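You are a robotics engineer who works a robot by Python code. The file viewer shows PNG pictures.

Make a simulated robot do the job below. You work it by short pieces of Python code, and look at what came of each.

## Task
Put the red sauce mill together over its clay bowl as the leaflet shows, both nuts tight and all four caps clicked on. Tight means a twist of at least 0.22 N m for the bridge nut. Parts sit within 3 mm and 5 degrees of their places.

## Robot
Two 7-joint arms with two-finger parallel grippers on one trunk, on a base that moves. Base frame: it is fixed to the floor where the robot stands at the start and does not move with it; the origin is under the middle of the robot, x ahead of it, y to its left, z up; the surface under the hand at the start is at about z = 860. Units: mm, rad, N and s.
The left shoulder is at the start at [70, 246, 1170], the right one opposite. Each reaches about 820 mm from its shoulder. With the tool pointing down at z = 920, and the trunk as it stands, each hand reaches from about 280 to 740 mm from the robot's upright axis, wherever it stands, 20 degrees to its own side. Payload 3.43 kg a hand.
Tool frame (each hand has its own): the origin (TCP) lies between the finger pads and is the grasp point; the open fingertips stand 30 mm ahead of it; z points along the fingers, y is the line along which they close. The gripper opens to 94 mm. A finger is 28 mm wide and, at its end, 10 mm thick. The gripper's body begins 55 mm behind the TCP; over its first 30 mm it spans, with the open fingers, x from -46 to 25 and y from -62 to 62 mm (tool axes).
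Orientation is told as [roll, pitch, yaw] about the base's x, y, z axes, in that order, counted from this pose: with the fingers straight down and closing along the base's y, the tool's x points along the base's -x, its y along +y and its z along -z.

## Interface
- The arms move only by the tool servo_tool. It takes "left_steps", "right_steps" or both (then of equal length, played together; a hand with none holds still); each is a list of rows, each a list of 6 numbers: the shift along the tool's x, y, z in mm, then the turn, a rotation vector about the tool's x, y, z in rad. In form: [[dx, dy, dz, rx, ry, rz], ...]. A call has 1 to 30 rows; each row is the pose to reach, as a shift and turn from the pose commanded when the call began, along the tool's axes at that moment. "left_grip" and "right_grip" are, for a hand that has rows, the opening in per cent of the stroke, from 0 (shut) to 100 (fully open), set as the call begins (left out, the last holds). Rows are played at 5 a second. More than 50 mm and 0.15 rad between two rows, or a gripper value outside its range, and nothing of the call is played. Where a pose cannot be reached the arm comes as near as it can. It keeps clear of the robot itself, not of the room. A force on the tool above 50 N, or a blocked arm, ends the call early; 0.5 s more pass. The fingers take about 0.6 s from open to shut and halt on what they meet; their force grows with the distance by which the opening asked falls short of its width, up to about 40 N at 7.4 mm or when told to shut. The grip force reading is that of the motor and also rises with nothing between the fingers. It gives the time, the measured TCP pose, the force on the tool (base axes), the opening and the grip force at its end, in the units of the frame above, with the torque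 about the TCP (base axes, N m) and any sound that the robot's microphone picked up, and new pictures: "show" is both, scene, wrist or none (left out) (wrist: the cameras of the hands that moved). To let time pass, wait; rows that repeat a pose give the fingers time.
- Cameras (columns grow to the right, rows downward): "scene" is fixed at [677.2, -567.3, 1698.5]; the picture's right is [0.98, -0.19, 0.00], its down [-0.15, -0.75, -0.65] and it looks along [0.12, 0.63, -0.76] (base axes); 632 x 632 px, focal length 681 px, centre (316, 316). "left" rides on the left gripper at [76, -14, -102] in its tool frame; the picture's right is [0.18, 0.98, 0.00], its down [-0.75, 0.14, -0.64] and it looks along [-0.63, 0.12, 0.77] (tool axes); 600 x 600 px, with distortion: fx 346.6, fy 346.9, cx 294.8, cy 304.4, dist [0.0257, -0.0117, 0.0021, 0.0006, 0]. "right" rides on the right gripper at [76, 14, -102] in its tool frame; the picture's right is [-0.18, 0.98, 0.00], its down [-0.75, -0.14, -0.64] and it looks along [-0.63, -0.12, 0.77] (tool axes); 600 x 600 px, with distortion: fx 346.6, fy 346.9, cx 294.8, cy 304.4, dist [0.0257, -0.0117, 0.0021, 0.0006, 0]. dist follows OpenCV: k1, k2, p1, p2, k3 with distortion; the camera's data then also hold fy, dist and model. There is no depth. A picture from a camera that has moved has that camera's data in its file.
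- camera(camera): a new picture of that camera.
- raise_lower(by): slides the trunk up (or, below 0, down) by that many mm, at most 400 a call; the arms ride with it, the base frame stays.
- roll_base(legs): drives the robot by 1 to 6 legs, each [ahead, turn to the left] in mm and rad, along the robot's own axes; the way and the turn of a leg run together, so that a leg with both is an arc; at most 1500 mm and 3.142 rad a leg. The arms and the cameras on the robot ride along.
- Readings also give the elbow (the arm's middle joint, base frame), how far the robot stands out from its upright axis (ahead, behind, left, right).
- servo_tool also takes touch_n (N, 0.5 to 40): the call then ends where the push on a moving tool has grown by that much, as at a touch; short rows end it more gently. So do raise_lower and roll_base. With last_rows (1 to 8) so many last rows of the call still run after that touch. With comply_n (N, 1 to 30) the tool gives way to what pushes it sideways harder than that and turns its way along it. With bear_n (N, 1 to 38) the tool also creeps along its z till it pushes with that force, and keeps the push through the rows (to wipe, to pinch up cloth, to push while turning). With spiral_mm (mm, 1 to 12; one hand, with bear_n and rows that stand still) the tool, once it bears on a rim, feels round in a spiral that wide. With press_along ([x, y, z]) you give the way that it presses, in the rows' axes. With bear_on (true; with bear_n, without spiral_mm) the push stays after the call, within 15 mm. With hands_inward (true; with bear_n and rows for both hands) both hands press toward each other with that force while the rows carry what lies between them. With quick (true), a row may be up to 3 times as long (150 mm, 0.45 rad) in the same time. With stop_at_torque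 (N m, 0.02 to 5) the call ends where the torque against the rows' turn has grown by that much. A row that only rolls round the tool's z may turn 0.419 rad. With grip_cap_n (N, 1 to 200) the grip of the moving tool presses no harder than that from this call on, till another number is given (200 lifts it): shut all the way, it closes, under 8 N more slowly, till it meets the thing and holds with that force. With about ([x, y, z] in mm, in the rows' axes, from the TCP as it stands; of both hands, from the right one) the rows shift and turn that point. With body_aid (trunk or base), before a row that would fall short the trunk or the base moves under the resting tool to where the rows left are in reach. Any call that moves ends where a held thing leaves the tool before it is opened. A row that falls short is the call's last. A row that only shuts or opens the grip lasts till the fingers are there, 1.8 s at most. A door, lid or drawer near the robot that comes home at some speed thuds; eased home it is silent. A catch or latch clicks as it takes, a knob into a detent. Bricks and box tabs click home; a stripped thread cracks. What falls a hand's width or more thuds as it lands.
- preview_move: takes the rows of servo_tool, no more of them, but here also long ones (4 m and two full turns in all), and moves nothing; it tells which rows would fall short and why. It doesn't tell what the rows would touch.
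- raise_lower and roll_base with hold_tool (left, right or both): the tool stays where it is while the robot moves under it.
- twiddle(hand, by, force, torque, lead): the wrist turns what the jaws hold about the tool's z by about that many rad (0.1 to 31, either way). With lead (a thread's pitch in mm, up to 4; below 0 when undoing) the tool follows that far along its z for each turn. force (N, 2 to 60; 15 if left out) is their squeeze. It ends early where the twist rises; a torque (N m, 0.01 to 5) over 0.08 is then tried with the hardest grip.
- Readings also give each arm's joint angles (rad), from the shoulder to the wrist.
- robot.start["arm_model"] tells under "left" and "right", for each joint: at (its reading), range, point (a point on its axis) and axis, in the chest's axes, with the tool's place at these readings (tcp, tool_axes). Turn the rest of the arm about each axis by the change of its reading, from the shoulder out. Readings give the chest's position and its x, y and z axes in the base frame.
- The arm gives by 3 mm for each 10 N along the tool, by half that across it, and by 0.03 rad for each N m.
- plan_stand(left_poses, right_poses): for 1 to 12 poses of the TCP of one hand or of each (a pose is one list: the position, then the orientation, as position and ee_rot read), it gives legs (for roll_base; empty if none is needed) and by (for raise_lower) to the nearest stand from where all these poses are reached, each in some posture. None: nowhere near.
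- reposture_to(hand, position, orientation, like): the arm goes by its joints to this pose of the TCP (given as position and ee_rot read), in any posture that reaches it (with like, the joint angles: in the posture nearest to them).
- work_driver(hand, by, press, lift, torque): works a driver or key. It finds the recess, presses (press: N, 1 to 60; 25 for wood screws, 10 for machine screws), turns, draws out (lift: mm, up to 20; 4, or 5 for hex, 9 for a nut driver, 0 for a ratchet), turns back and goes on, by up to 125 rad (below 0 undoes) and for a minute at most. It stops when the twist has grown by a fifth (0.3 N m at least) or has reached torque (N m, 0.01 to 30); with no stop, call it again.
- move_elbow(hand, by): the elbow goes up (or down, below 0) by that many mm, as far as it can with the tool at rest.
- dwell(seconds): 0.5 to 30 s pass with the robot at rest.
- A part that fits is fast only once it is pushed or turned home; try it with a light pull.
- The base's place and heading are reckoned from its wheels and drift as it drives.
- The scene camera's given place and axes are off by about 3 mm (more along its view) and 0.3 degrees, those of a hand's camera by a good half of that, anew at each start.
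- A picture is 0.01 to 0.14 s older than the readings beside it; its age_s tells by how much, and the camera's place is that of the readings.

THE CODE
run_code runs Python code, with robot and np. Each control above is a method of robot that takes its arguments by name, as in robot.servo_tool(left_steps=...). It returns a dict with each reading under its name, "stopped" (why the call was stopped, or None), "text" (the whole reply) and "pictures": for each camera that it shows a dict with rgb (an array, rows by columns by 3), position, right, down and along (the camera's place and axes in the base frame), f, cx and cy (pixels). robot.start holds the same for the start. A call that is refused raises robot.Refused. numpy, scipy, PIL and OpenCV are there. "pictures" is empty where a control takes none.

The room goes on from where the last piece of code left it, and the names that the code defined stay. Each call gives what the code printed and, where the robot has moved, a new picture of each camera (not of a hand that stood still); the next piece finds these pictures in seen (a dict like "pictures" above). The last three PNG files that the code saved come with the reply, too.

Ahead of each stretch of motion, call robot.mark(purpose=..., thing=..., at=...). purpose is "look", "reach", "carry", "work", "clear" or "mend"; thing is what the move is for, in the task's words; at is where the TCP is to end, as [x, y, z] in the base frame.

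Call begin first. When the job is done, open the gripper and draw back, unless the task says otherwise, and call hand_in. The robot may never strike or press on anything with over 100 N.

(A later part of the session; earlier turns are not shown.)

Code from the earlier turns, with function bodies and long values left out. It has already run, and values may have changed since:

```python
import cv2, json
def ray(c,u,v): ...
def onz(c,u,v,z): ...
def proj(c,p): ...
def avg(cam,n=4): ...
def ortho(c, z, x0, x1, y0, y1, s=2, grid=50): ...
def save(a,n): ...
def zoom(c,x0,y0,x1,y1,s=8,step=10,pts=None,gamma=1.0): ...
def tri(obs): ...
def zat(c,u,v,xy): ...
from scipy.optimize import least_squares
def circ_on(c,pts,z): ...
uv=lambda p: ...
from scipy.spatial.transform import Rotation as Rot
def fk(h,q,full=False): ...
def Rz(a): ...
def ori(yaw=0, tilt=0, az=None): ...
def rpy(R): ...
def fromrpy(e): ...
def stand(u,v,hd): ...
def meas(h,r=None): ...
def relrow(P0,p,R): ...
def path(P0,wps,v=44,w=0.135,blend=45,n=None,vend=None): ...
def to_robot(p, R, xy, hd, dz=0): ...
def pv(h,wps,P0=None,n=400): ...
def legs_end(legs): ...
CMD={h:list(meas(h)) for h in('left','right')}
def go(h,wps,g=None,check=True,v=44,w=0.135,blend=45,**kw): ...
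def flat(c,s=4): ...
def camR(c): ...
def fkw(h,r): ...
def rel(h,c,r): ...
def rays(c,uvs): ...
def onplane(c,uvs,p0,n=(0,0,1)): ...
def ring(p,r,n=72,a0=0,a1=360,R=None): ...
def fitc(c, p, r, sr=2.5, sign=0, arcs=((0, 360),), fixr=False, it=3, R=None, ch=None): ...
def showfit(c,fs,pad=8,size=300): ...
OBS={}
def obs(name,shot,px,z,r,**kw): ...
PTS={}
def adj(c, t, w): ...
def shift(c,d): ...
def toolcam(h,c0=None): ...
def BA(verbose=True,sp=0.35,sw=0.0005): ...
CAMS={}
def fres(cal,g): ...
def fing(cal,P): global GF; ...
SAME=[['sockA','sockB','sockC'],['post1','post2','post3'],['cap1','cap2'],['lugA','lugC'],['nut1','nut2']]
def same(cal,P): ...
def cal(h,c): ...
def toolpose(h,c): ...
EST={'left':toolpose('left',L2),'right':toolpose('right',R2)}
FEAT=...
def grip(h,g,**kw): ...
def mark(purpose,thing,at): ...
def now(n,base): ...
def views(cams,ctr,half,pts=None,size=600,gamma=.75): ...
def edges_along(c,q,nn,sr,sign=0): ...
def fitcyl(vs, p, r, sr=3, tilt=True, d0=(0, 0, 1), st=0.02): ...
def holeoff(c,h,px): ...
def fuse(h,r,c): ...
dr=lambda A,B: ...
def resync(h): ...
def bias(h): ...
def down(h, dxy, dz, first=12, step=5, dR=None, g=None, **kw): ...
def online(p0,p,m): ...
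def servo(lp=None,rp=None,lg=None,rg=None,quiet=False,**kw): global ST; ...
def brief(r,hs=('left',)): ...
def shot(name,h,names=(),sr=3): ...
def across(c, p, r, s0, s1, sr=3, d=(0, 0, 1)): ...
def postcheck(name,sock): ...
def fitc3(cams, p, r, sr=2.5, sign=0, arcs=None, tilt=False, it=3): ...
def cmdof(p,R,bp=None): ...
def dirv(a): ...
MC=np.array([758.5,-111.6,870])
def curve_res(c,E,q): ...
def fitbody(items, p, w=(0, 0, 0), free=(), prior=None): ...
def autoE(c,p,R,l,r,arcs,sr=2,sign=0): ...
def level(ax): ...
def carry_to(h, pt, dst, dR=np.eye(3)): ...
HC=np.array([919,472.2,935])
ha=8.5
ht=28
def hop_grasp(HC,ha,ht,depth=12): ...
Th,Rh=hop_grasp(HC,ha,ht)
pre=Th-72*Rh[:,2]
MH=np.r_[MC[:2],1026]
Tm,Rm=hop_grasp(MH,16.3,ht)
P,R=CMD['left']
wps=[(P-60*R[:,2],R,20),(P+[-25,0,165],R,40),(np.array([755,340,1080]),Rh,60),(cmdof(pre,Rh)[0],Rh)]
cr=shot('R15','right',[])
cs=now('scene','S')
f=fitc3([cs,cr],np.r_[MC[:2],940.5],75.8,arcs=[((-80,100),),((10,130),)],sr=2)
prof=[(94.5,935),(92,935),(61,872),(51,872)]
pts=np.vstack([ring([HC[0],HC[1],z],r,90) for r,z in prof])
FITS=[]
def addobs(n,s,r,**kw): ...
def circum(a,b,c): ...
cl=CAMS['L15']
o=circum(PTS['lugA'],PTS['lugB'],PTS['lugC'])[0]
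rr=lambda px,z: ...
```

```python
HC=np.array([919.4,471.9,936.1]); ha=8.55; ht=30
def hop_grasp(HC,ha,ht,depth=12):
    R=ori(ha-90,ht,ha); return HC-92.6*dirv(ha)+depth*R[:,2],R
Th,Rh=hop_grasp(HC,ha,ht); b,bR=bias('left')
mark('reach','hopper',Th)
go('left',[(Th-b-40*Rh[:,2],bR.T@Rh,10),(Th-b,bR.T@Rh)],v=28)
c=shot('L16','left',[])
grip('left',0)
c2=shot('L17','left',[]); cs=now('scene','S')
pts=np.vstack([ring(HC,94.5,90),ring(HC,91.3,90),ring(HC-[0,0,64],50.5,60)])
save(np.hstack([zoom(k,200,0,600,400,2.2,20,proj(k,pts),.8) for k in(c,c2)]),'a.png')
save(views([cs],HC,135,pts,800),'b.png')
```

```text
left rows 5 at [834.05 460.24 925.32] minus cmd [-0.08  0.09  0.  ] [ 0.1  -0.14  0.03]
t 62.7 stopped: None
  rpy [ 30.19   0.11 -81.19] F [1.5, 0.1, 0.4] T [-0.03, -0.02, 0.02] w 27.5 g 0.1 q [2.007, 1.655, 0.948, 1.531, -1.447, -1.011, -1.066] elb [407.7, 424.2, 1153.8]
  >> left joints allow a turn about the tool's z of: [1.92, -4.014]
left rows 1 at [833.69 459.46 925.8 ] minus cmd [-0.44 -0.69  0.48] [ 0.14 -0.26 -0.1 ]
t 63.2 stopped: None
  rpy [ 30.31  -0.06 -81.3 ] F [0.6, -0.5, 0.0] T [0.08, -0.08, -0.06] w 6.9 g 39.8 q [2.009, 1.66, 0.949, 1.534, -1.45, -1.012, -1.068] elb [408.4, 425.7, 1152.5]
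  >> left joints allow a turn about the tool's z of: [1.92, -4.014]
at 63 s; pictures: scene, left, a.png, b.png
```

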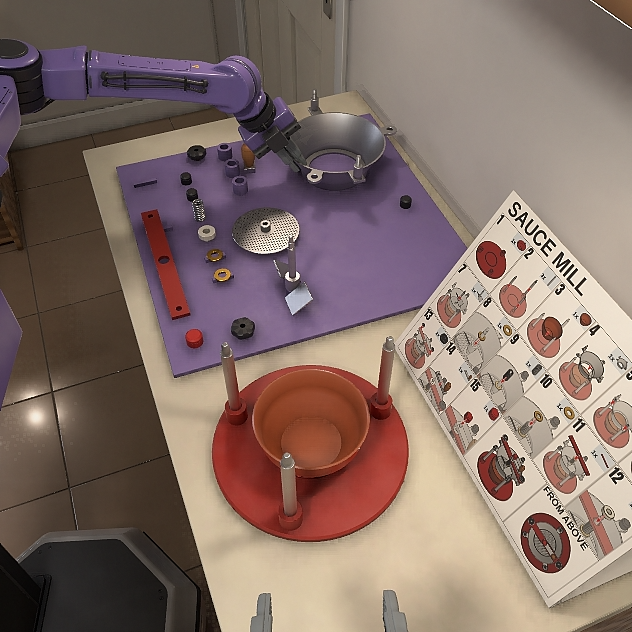

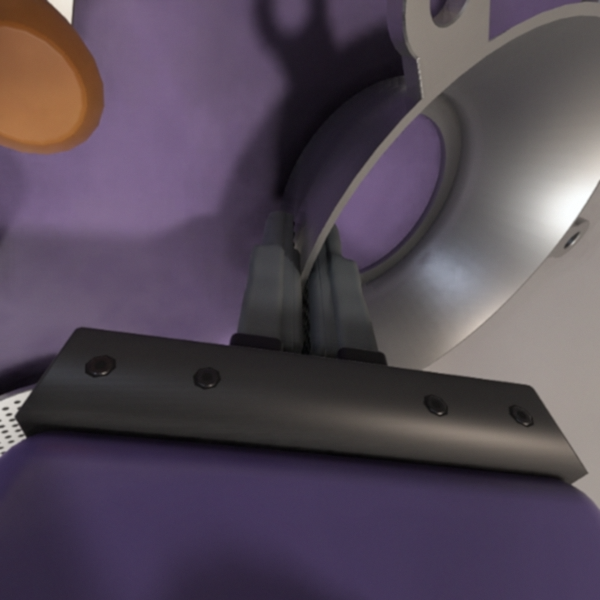

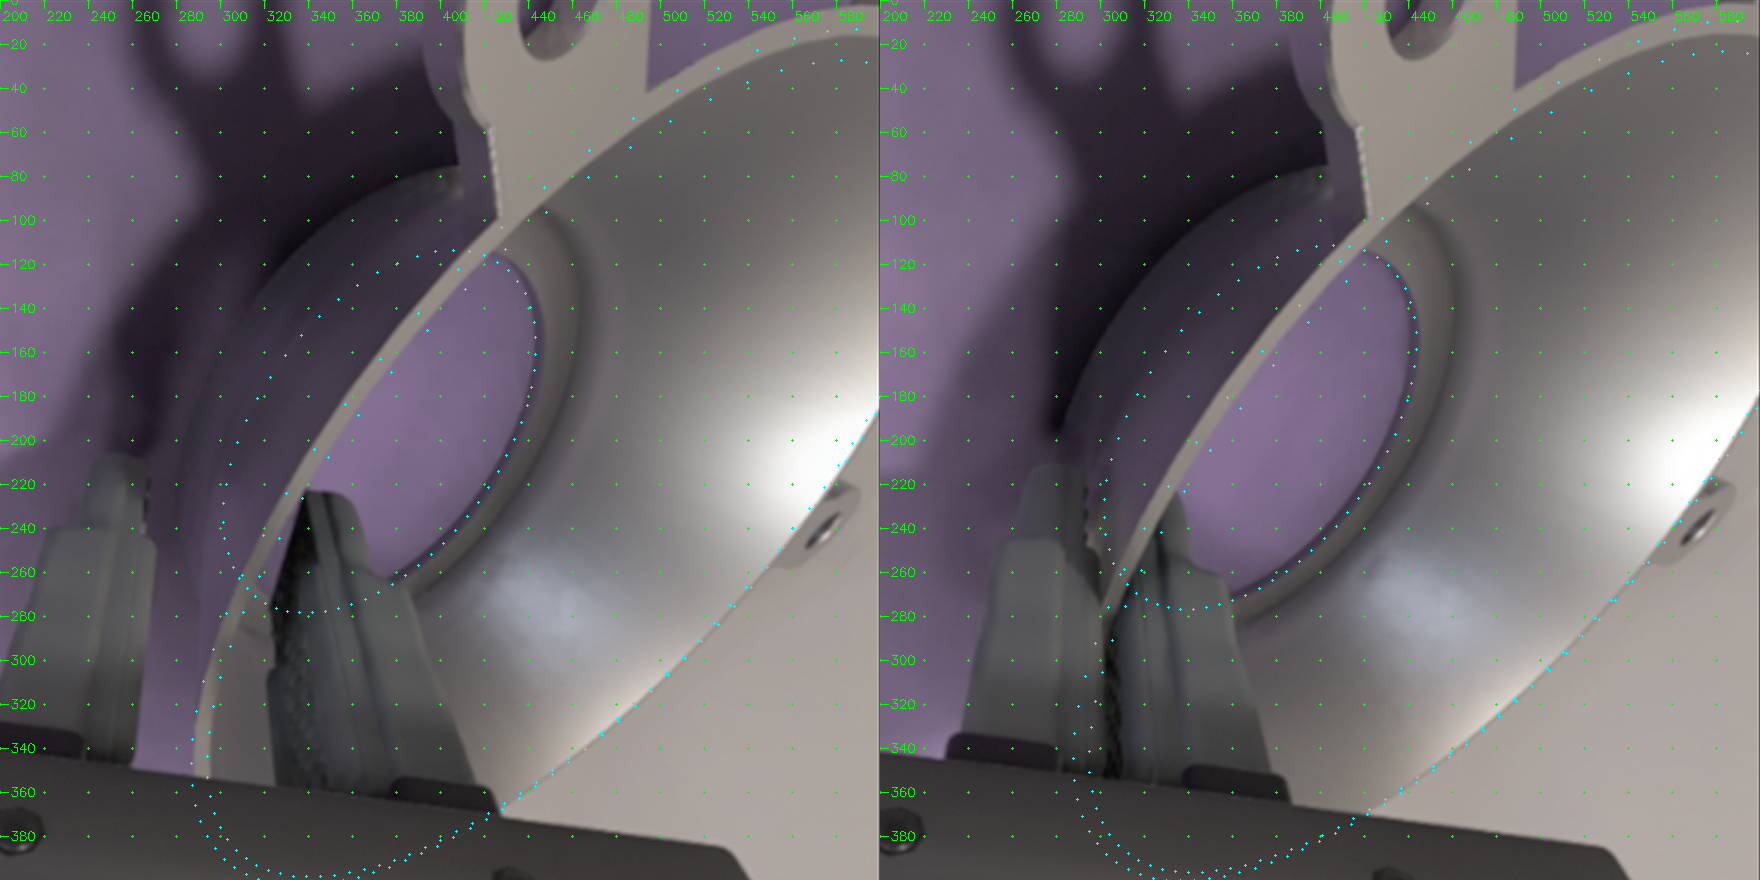

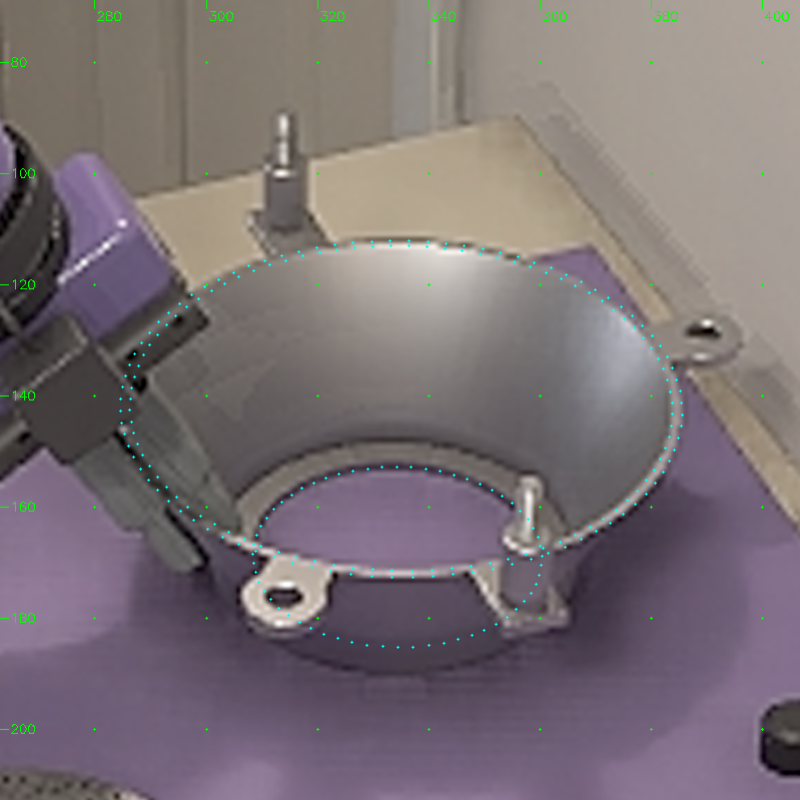

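```python
P,R=CMD['left']; dR=Rz(np.radians(7.85)); t,Rt=carry_to('left',HC,np.r_[758.5,-111.57,1072],dR)
mark('carry','hopper',t)
go('left',[(P+[-15,0,200],R,70),(t+[0,0,62],Rt,35),(t,Rt)],v=36)
cl=shot('L18','left',[]); cr=shot('R18','right',[]); cs=now('scene','S')
LUG={n:112*dirv(a) for n,a in(('A',130),('B',0),('C',230))}
def hop_pts(p,R):
    return np.vstack([ring(p,94.5,72,R=R),ring(p+R@[0,0,-64],50.5,40,R=R)]+[ring(p+R@l,r,16,R=R) for l in LUG.values() for r in(5.7,13.8)])
p=np.r_[758.5,-111.57,1072]; Rq=Rz(np.radians(16.4))
save(views([cr,cs],p-[0,0,20],150,hop_pts(p,Rq),950),'a.png')
save(zoom(cl,200,0,600,400,2.5,20,proj(cl,hop_pts(p,Rq)),.8),'b.png')
```

```text
left rows 25 at [ 673.48 -136.03 1060.67] minus cmd [-2.25 -1.12 -0.55] [-0.13  0.19 -0.22]
t 68.9 stopped: None
  rpy [ 29.85  -0.17 -73.57] F [-0.1, 0.4, -4.0] T [-0.06, 0.31, 0.01] w 7.0 g 39.7 q [2.159, 0.29, 1.283, 2.054, -0.997, -1.808, 1.119] elb [610.6, 156.9, 1319.8]
  >> left joints allow a turn about the tool's z of: [4.712, -2.618]
at 69 s; pictures: scene, left, a.png, b.png
```

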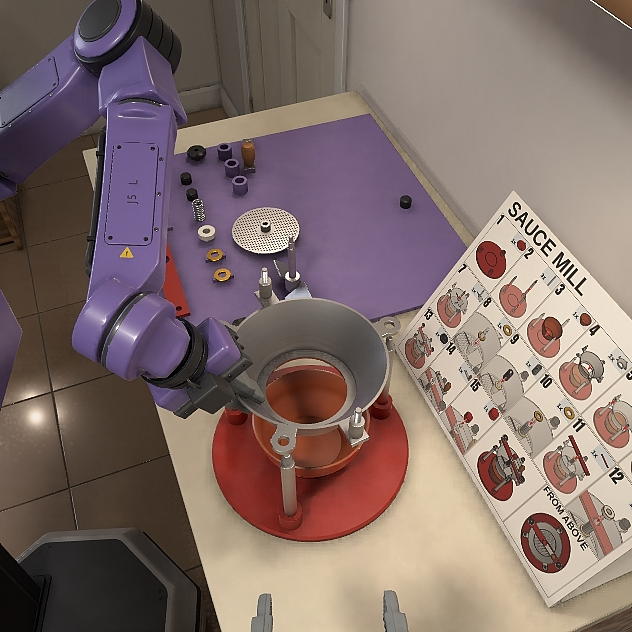

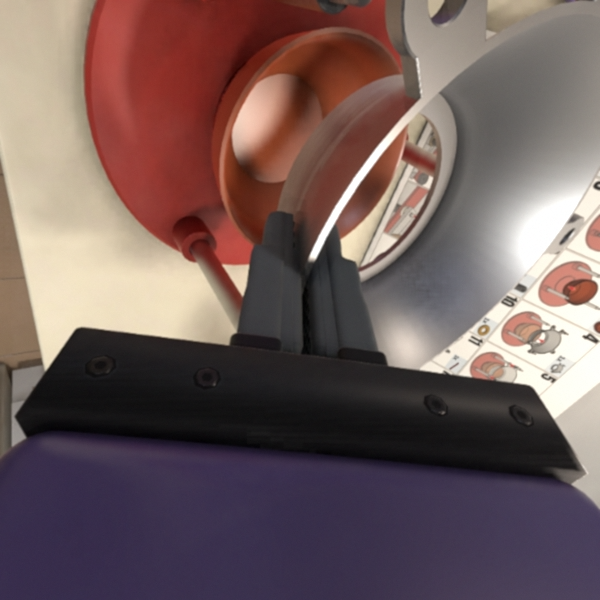

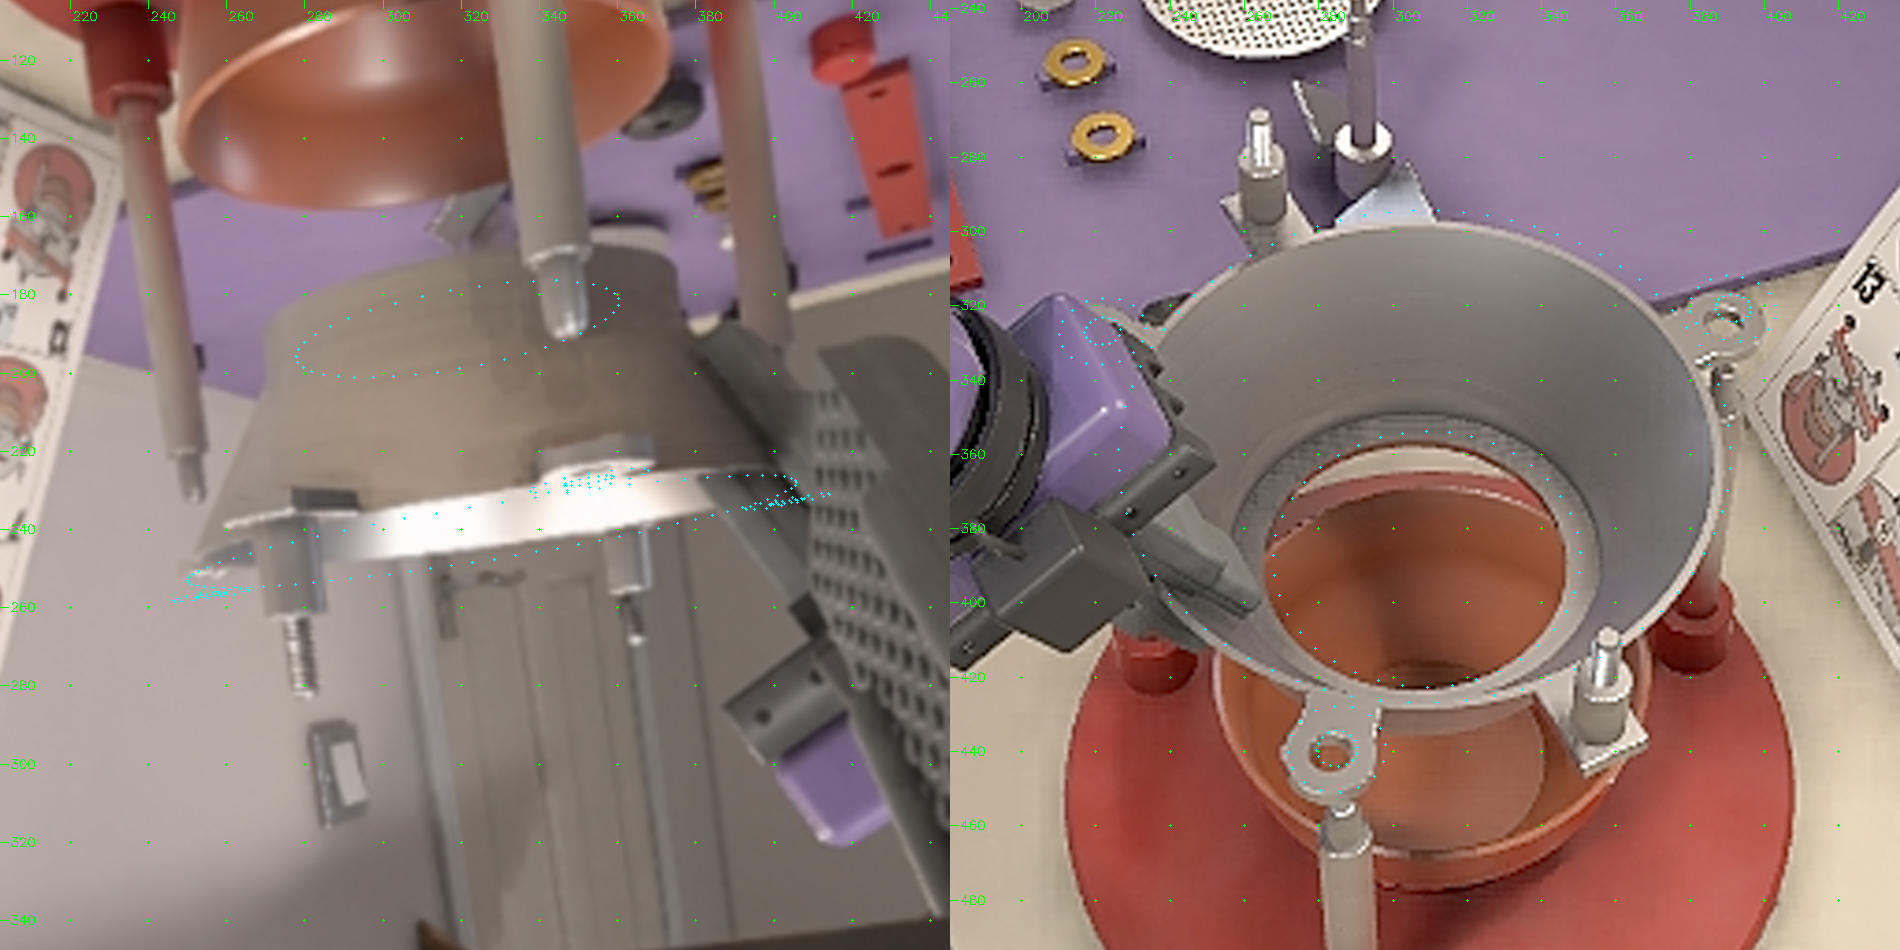

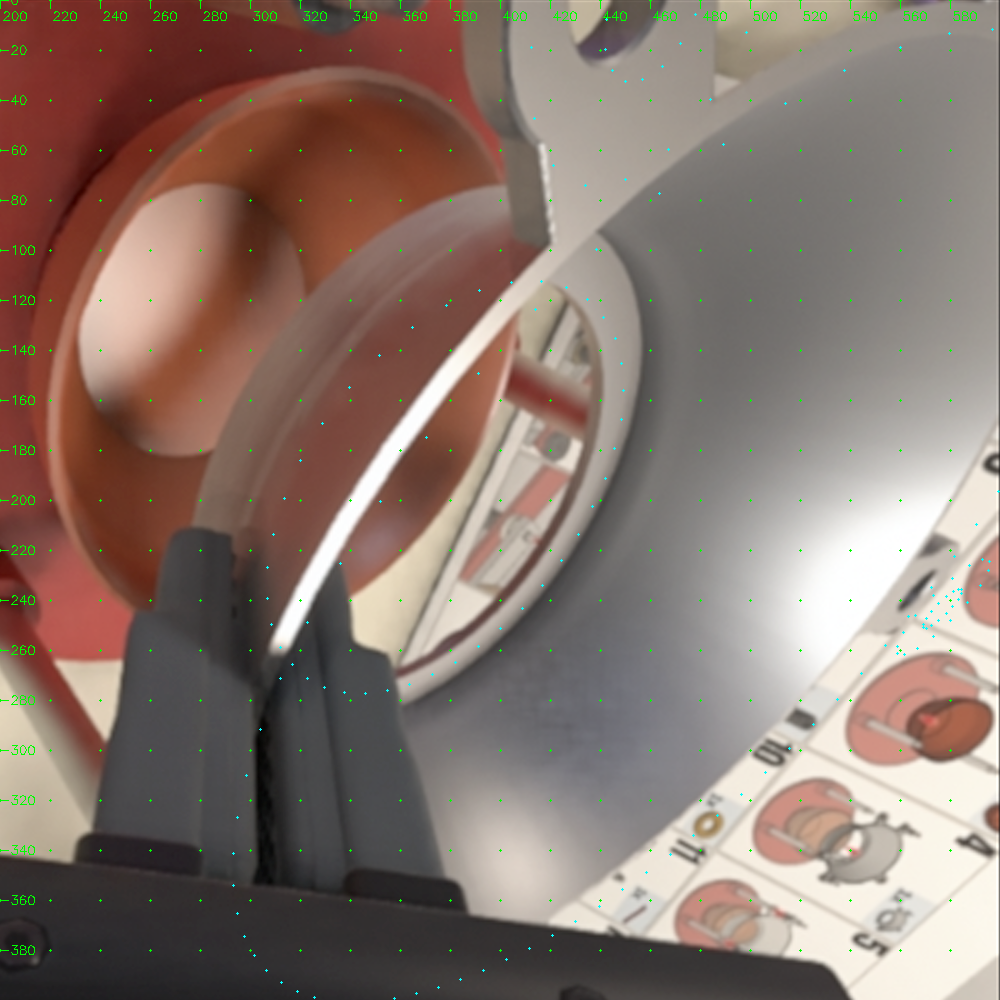

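```python
def tiles(items,size=450,gamma=.8,cols=4):
    T=[]
    for it in items:
        c,u,v,h=it[:4]; pts=proj(c,it[4]) if len(it)>4 else None
        T.append(cv2.resize(zoom(c,u-h,v-h,u+h,v+h,size/(2*h),5 if h<=30 else 10,pts,gamma),(size,size)))
    while len(T)%cols and len(T)>cols: T.append(np.zeros_like(T[0]))
    return np.vstack([np.hstack(T[i:i+cols]) for i in range(0,len(T),cols)])
c15=CAMS['R15']
save(tiles([(cs,389,331,20),(cs,285,448,20),(cs,358,415,15),(cs,264,275,15),(cr,279,272,18),(cr,363,262,15),(cr,353,222,20),(cr,252,245,18),(cr,347,182,18),(cr,250,226,15),(c15,400,200,15),(cl,570,238,25)]),'a.png')
```

```text
at 69 s; pictures: a.png
```

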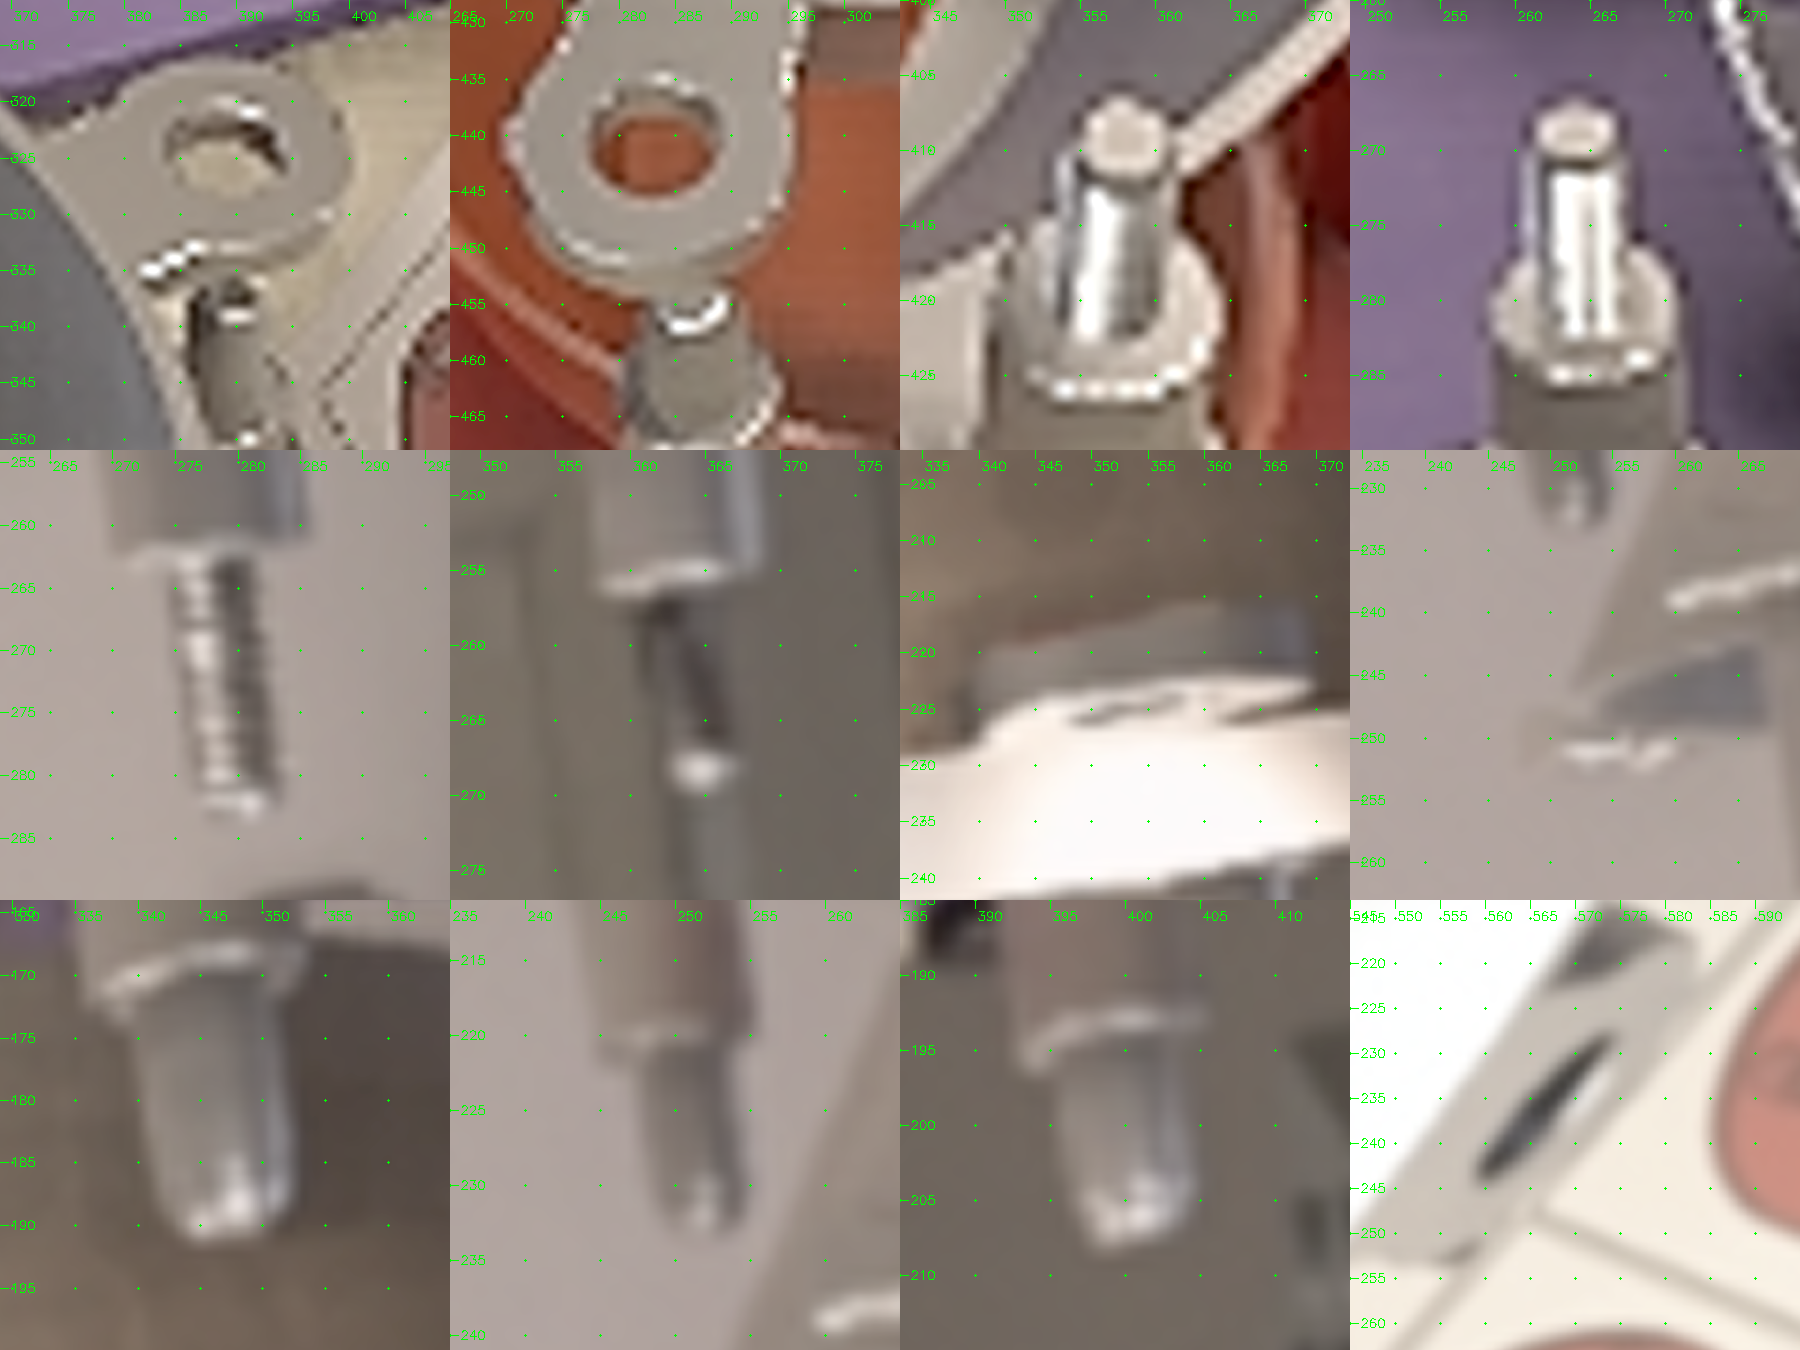

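```python
S12=None
OBS[('pinC','R18')]=np.array([347.1,190.5]);OBS[('pinB','R18')]=np.array([252,233.3]);OBS[('pinA','R15')]=np.array([400.3,207.3])
sp=dict(CAMS['S']); sp['rgb']=seen['scene']['rgb']
print([proj(CAMS['S'],PTS[k]+[0,0,137.8]) for k in('sockA','sockB','sockC')],[proj(CAMS['R18'],PTS[k]+[0,0,137.8]) for k in('sockA','sockB','sockC')],[proj(CAMS['R15'],PTS[k]+[0,0,137.8]) for k in('sockA','sockB','sockC')])
def refcam(c,pairs,sp=.6,sw=.001,spx=.3):
    # small pose correction of one picture from known points
    def fn(x):
        c2=adj(c,x[:3],x[3:]*1e-3); return np.r_[np.concatenate([(proj(c2,p)-np.array(u))/spx for p,u in pairs]),x[:3]/sp,x[3:]/(sw*1e3)]
    s=least_squares(fn,np.zeros(6),loss='soft_l1',f_scale=2); print('refcam',s.x,np.round(s.fun[:-6]*spx,1)); return adj(c,s.x[:3],s.x[3:]*1e-3)
for k in(('pinC','R18'),('pinB','R18'),('pinA','R15')): del OBS[k]
PIN={k:PTS['sock'+k]+[0,0,137.8] for k in 'ABC'}
cr2=refcam(cr,[(PIN['C'],(347.1,190.5)),(PIN['B'],(252,233.3))])
for k,o in(('C',[(cr2,347.1,190.5),(cs,286.6,455.2)]),('B',[(cr2,252,233.3),(cs,389.5,337.5)])): print(k,*tri(o),PIN[k])
def hopitems(cs,cr,cl,pk):
    it=[]
    for c,k,px in pk:
        l={'A':LUG['A'],'B':LUG['B'],'C':LUG['C'],'sR':lambda x:(0,-x[0],x[1]),'sL':lambda x:(0,x[0],x[1]),'pR':lambda x:(0,-x[0],x[2]),'pL':lambda x:(0,x[0],x[2])}[k]
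        it.append((c,l,None,px))
    return it
it=hopitems(cs,cr2,cl,[(cs,'B',(389.2,324.3)),(cs,'C',(283.4,440.7)),(cs,'sR',(358,409.3)),(cs,'sL',(264.1,268.9)),(cs,'pL',(264.6,280.7)),
 (cr2,'sR',(279.9,282.3)),(cr2,'pR',(277.8,262.3)),(cr2,'sL',(365.2,269)),(cr2,'pL',(363.5,255.5)),(cr2,'C',(353.5,224.8)),(cl,'B',(567,236.5))])
p,Rq,x,rms=fitbody(it,p,(0,0,.286),free=[112,46,26]); print(p,np.degrees(Rot.from_matrix(Rq).as_euler('xyz')),x,rms)
it2=it+[(cs,(0,0,0),94.5,autoE(cs,p,Rq,(0,0,0),94.5,((10,70),(280,350)),1.3,-1)),(cl,(0,0,0),91.3,autoE(cl,p,Rq,(0,0,0),91.3,((95,165),),4))]
p2,Rq2,x2,rms=fitbody(it2,p,Rot.from_matrix(Rq).as_rotvec(),free=x); print(p2,np.degrees(Rot.from_matrix(Rq2).as_euler('xyz')),x2,rms)
for c,l,r,E in it: print(np.round(proj(c,p+Rq@np.array(l(x) if callable(l) else l))-E,1),end=' ')
for k in 'ABC': print(k,p+Rq@LUG[k]-PIN[k],p2+Rq2@LUG[k]-PIN[k])
```

```text
[array([224.8 , 344.55]), array([389.29, 338.49]), array([286.02, 455.39])] [array([400.15, 206.74]), array([252.11, 232.33]), array([347.59, 189.4 ])] [array([400.07, 206.71]), array([251.91, 232.29]), array([347.37, 189.26])]
refcam [ 0.25 -0.62 -0.22  0.85  0.09  0.15] [ 0.1 -0.  -0.1 -0.2]
C [ 713.98 -214.12 1037.39] [array([-0.3,  0. ]), array([-0.2,  0.1])] [ 713.59 -214.24 1037.47]
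B [ 866.61  -78.53 1037.52] [array([-0.1, -0. ]), array([-0.,  0.])] [ 866.01  -79.96 1037.51]
[ 756.48 -110.96 1067.34] [-0.14  0.96 16.58] [112.51  43.96  23.75] 0.274224605860816
[ 756.62 -110.24 1067.45] [-0.05  1.38 16.62] [112.15  43.53  23.53] 0.3265394049090704
[-0.  -0.5] [-0. -0.] [-0.1  0.9] [-0.2  0.3] [0.  0.1] [0.2 0.6] [-0.6  0. ] [-0.9  0.1] [-0.7  0.3] [ 0.1 -0.1] [-0.  -0.3] A [-2.17  0.26 30.78] [-2.07  0.91 31.56]
B [-2.2   0.95 27.95] [-2.11  1.75 27.25]
C [-1.61  0.51 31.28] [-1.39  1.2  31.8 ]
at 69 s; pictures: none, as the robot has not moved
```

```python
pm=(p+p2)/2; Rm_=Rot.from_matrix(np.array([Rq,Rq2])).mean().as_matrix(); SX=(x+x2)/2
dR=Rz(np.radians(16.4))@Rm_.T
t,Rt=carry_to('left',pm,np.r_[758.7,-111.3,1047],dR)
mark('carry','hopper',t)
go('left',[(t,Rt)],v=14)
cl=shot('L19','left',[]); cr=shot('R19','right',[]); cs=now('scene','S')
p=np.r_[758.7,-111.3,1047]; Rq=Rz(np.radians(16.4))
def hp_keys(p,R): return {'A':p+R@LUG['A'],'B':p+R@LUG['B'],'C':p+R@LUG['C'],'sR':p+R@[0,-112.2,43.8],'sL':p+R@[0,112.2,43.8],'pR':p+R@[0,-112.2,23.6],'pL':p+R@[0,112.2,23.6]}
K=hp_keys(p,Rq)
def tl(c,pt,h,pts=None):
    u,v=proj(c,pt); return (c,u,v,h,np.atleast_2d(pt) if pts is None else pts)
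save(tiles([tl(cs,K['B'],16,ring(K['B'],5.7,16)),tl(cs,K['C'],16,ring(K['C'],5.7,16)),tl(cs,K['sR'],12),tl(cs,K['sL'],12),tl(cr,K['sR'],12),tl(cr,K['sL'],12),tl(cr,K['C'],26,np.vstack([ring(K['C'],5.7,16),PIN['C']])),tl(cr,K['B'],18,np.vstack([ring(K['B'],5.7,16),PIN['B']]))]),'a.png')
```

```text
left rows 4 at [ 676.63 -135.55 1038.71] minus cmd [-1.31 -0.29 -0.34] [-0.09  0.07 -0.11]
t 70.1 stopped: None
  rpy [ 31.17   0.   -73.63] F [-0.2, -0.3, -3.4] T [-0.1, 0.3, 0.0] w 7.0 g 39.8 q [2.133, 0.264, 1.239, 2.063, -1.073, -1.775, 1.145] elb [616.0, 155.1, 1312.6]
  >> left joints allow a turn about the tool's z of: [4.712, -2.443]
at 70 s; pictures: scene, left, a.png
```

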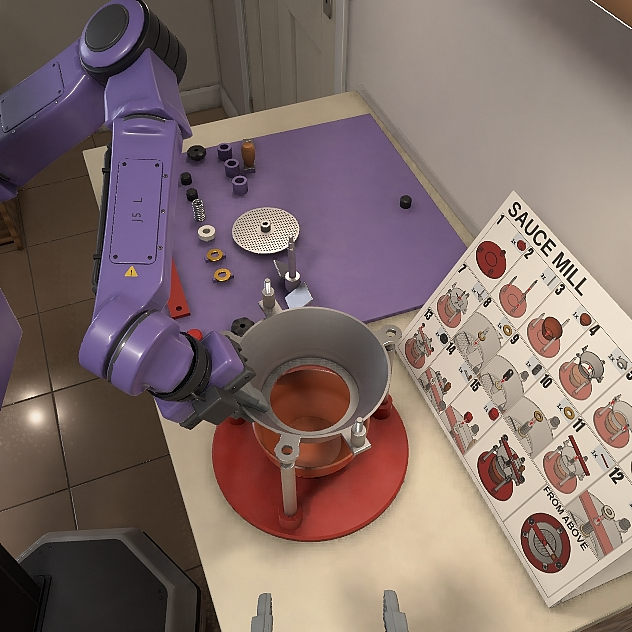

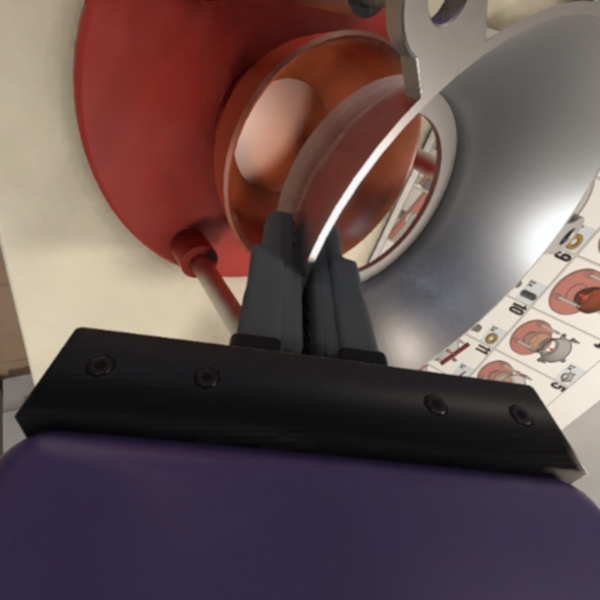

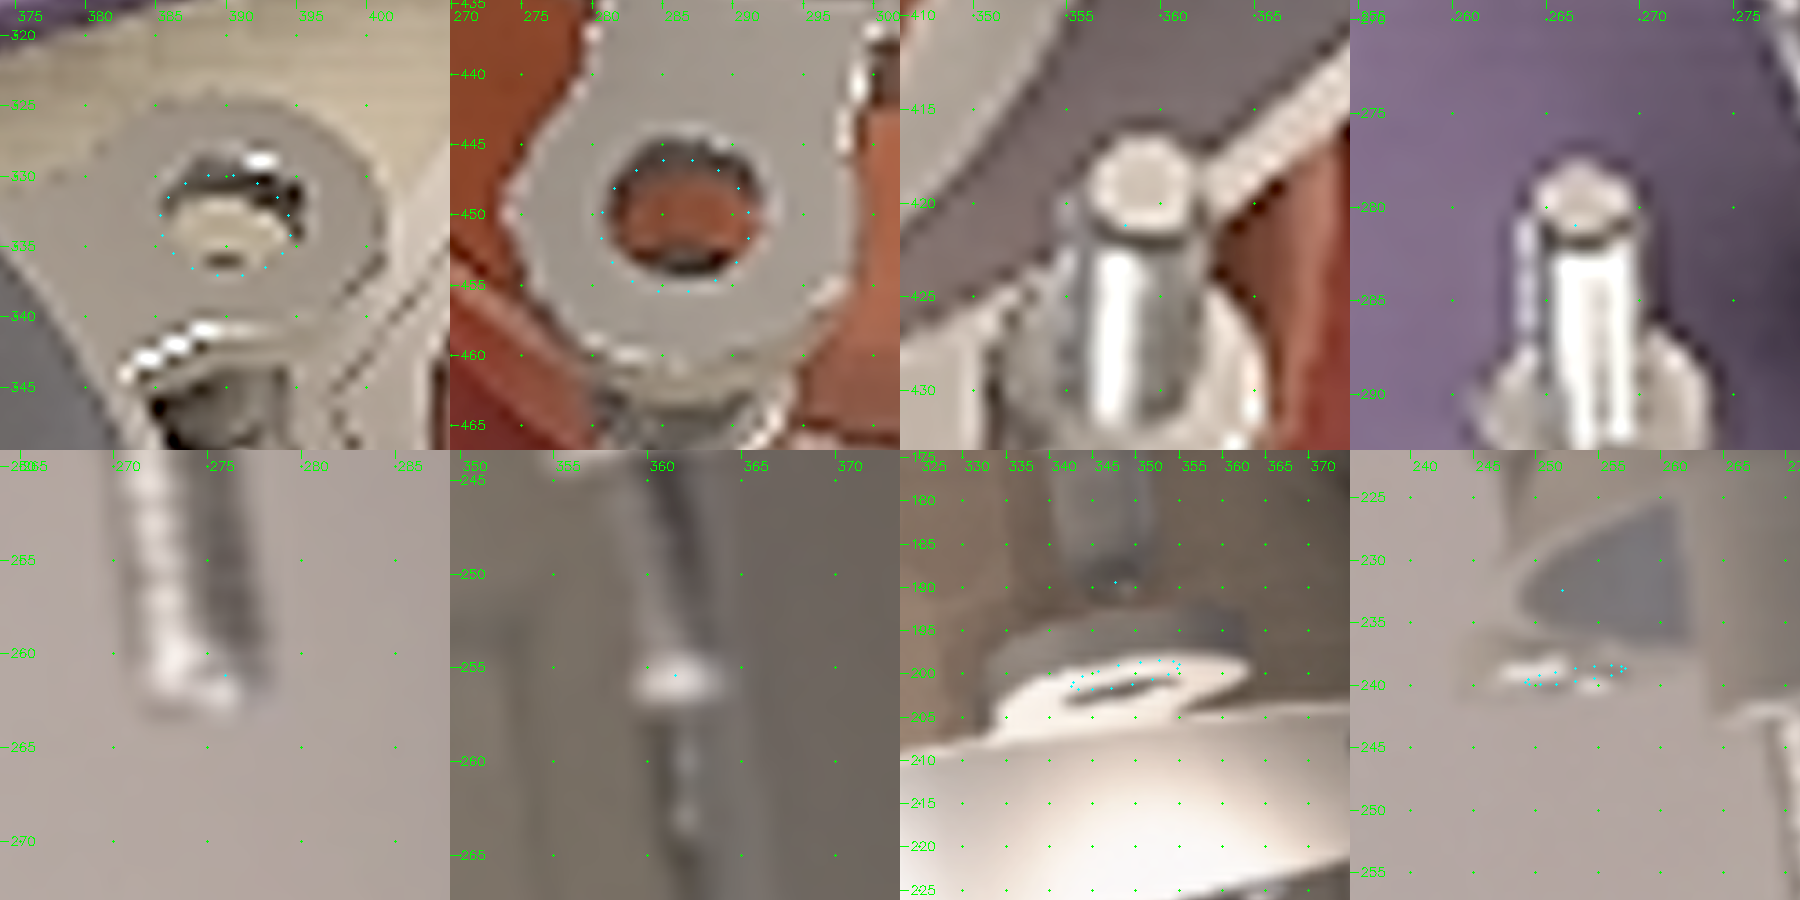

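```python
mark('carry','hopper',EST['left'][0]+[-.6,-.7,-22])
down('left',[-.6,-.7],29,first=4,step=3,touch_n=8)
cr=shot('R20','right',[]); cs=now('scene','S')
save(tiles([tl(cs,PIN['B']-[0,0,10],18),tl(cs,PIN['C']-[0,0,10],18),tl(cr,PIN['C']-[0,0,15],28),tl(cr,PIN['B']-[0,0,15],20)]),'a.png')
```

```text
left rows 11 at [ 675.28 -136.66 1018.4 ] minus cmd [-2.06 -0.71  0.  ] [ 0.06 -0.07 -0.03]
t 72.7 stopped: stopped in row 11 (left hand): the force on the tool changed by as much as was asked; the commanded pose now lies on the row's line, as far along as the tool got
  rpy [ 31.34   0.11 -73.57] F [-0.2, 0.6, -2.1] T [0.0, 0.32, 0.01] w 7.0 g 40.1 q [2.093, 0.243, 1.213, 2.066, -1.129, -1.761, 1.176] elb [619.6, 144.7, 1305.0]
  >> left joints allow a turn about the tool's z of: [4.538, -2.443]
at 73 s; pictures: scene, left, a.png
```

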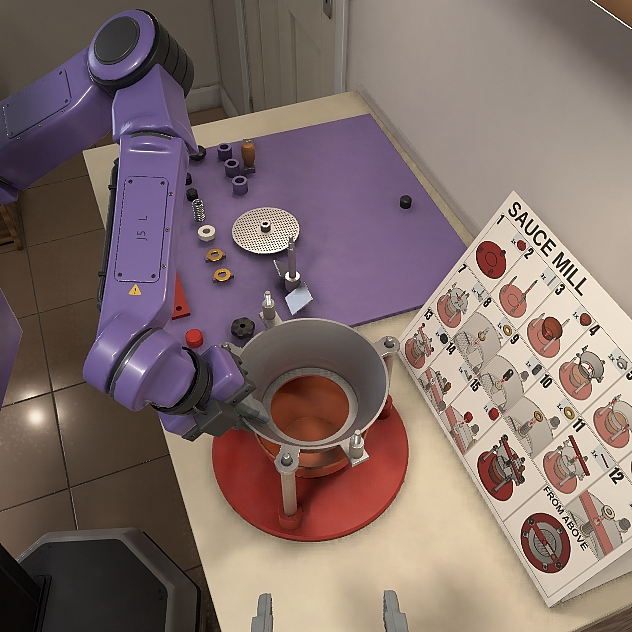

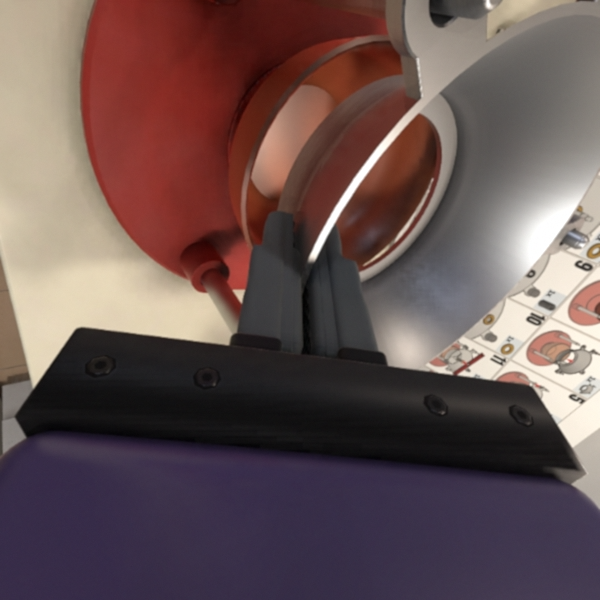

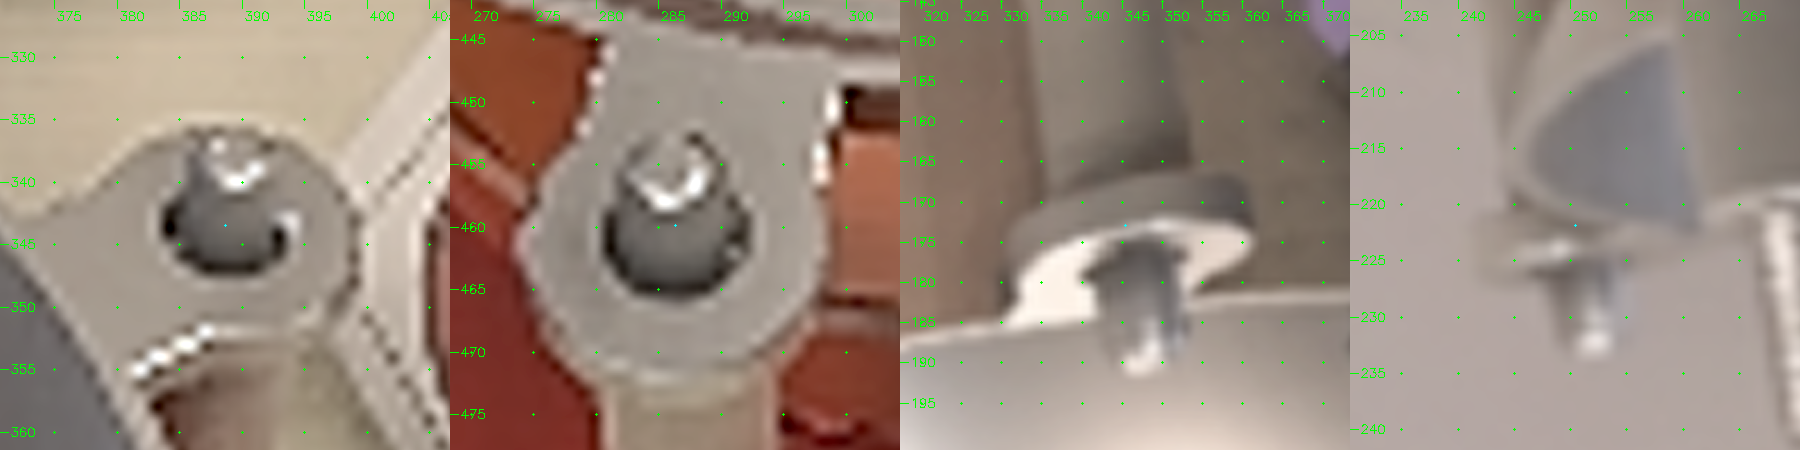

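```python
BP=np.array([-.8,-.6,0])
P,R=CMD['left']; print(PTS['cap1'],PTS['cap2'],PTS['cap3'])
t,Rt=cmdof(np.r_[PTS['cap1'][:2],905],ori(8.5))
wps=[(P-70*R[:,2],R,20),(np.array([640,-90,1115]),R,30),(np.array([660,250,1060]),ori(-15,5),80),(t+[0,0,70],Rt,35),(t,Rt)]
p=path(CMD['left'],wps); print(len(p),pv('left',p))
mark('clear','hopper',P-70*R[:,2]); grip('left',33,quiet=True)
mark('reach','black cap',t)
go('left',wps)
cl=shot('L21','left',[]); cr=shot('R21','right',[]); cs=now('scene','S')
q=PTS['cap1']
save(np.vstack([tiles([tl(cl,q,70,np.vstack([ring(q,7.1,24),ring(q-[0,0,2],9.3,24),ring(q-[0,0,20],9.3,24)]))],900,.6,1)]),'a.png')
save(tiles([tl(cs,PIN[k]-[0,0,10],18) for k in 'ABC']+[tl(cs,np.r_[758.5,-111.6,1025],90)]+[tl(cr,PIN[k]-[0,0,15],25) for k in 'ABC']+[tl(cr,np.r_[758.5,-111.6,1025],110)]),'b.png')
```

```text
[641.53 440.16 887.09] [633.91 489.64 887.1 ] [1023.49  342.39  886.37]
20 every row is in reach
left rows 20 at [643.13 440.87 902.85] minus cmd [ 0.8   0.11 -2.15] [-0.16 -0.3   0.05]
t 78.0 stopped: None
  rpy [-0.17 -0.29  8.59] F [-1.0, 0.2, -0.8] T [0.01, 0.02, 0.0] w 33.3 g 0.1 q [2.522, 2.248, 0.853, 1.873, -1.232, -2.281, 0.887] elb [316.8, 388.1, 1022.8]
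  >> left joints allow a turn about the tool's z of: [4.014, -2.269]
at 78 s; pictures: scene, left, a.png, b.png
```

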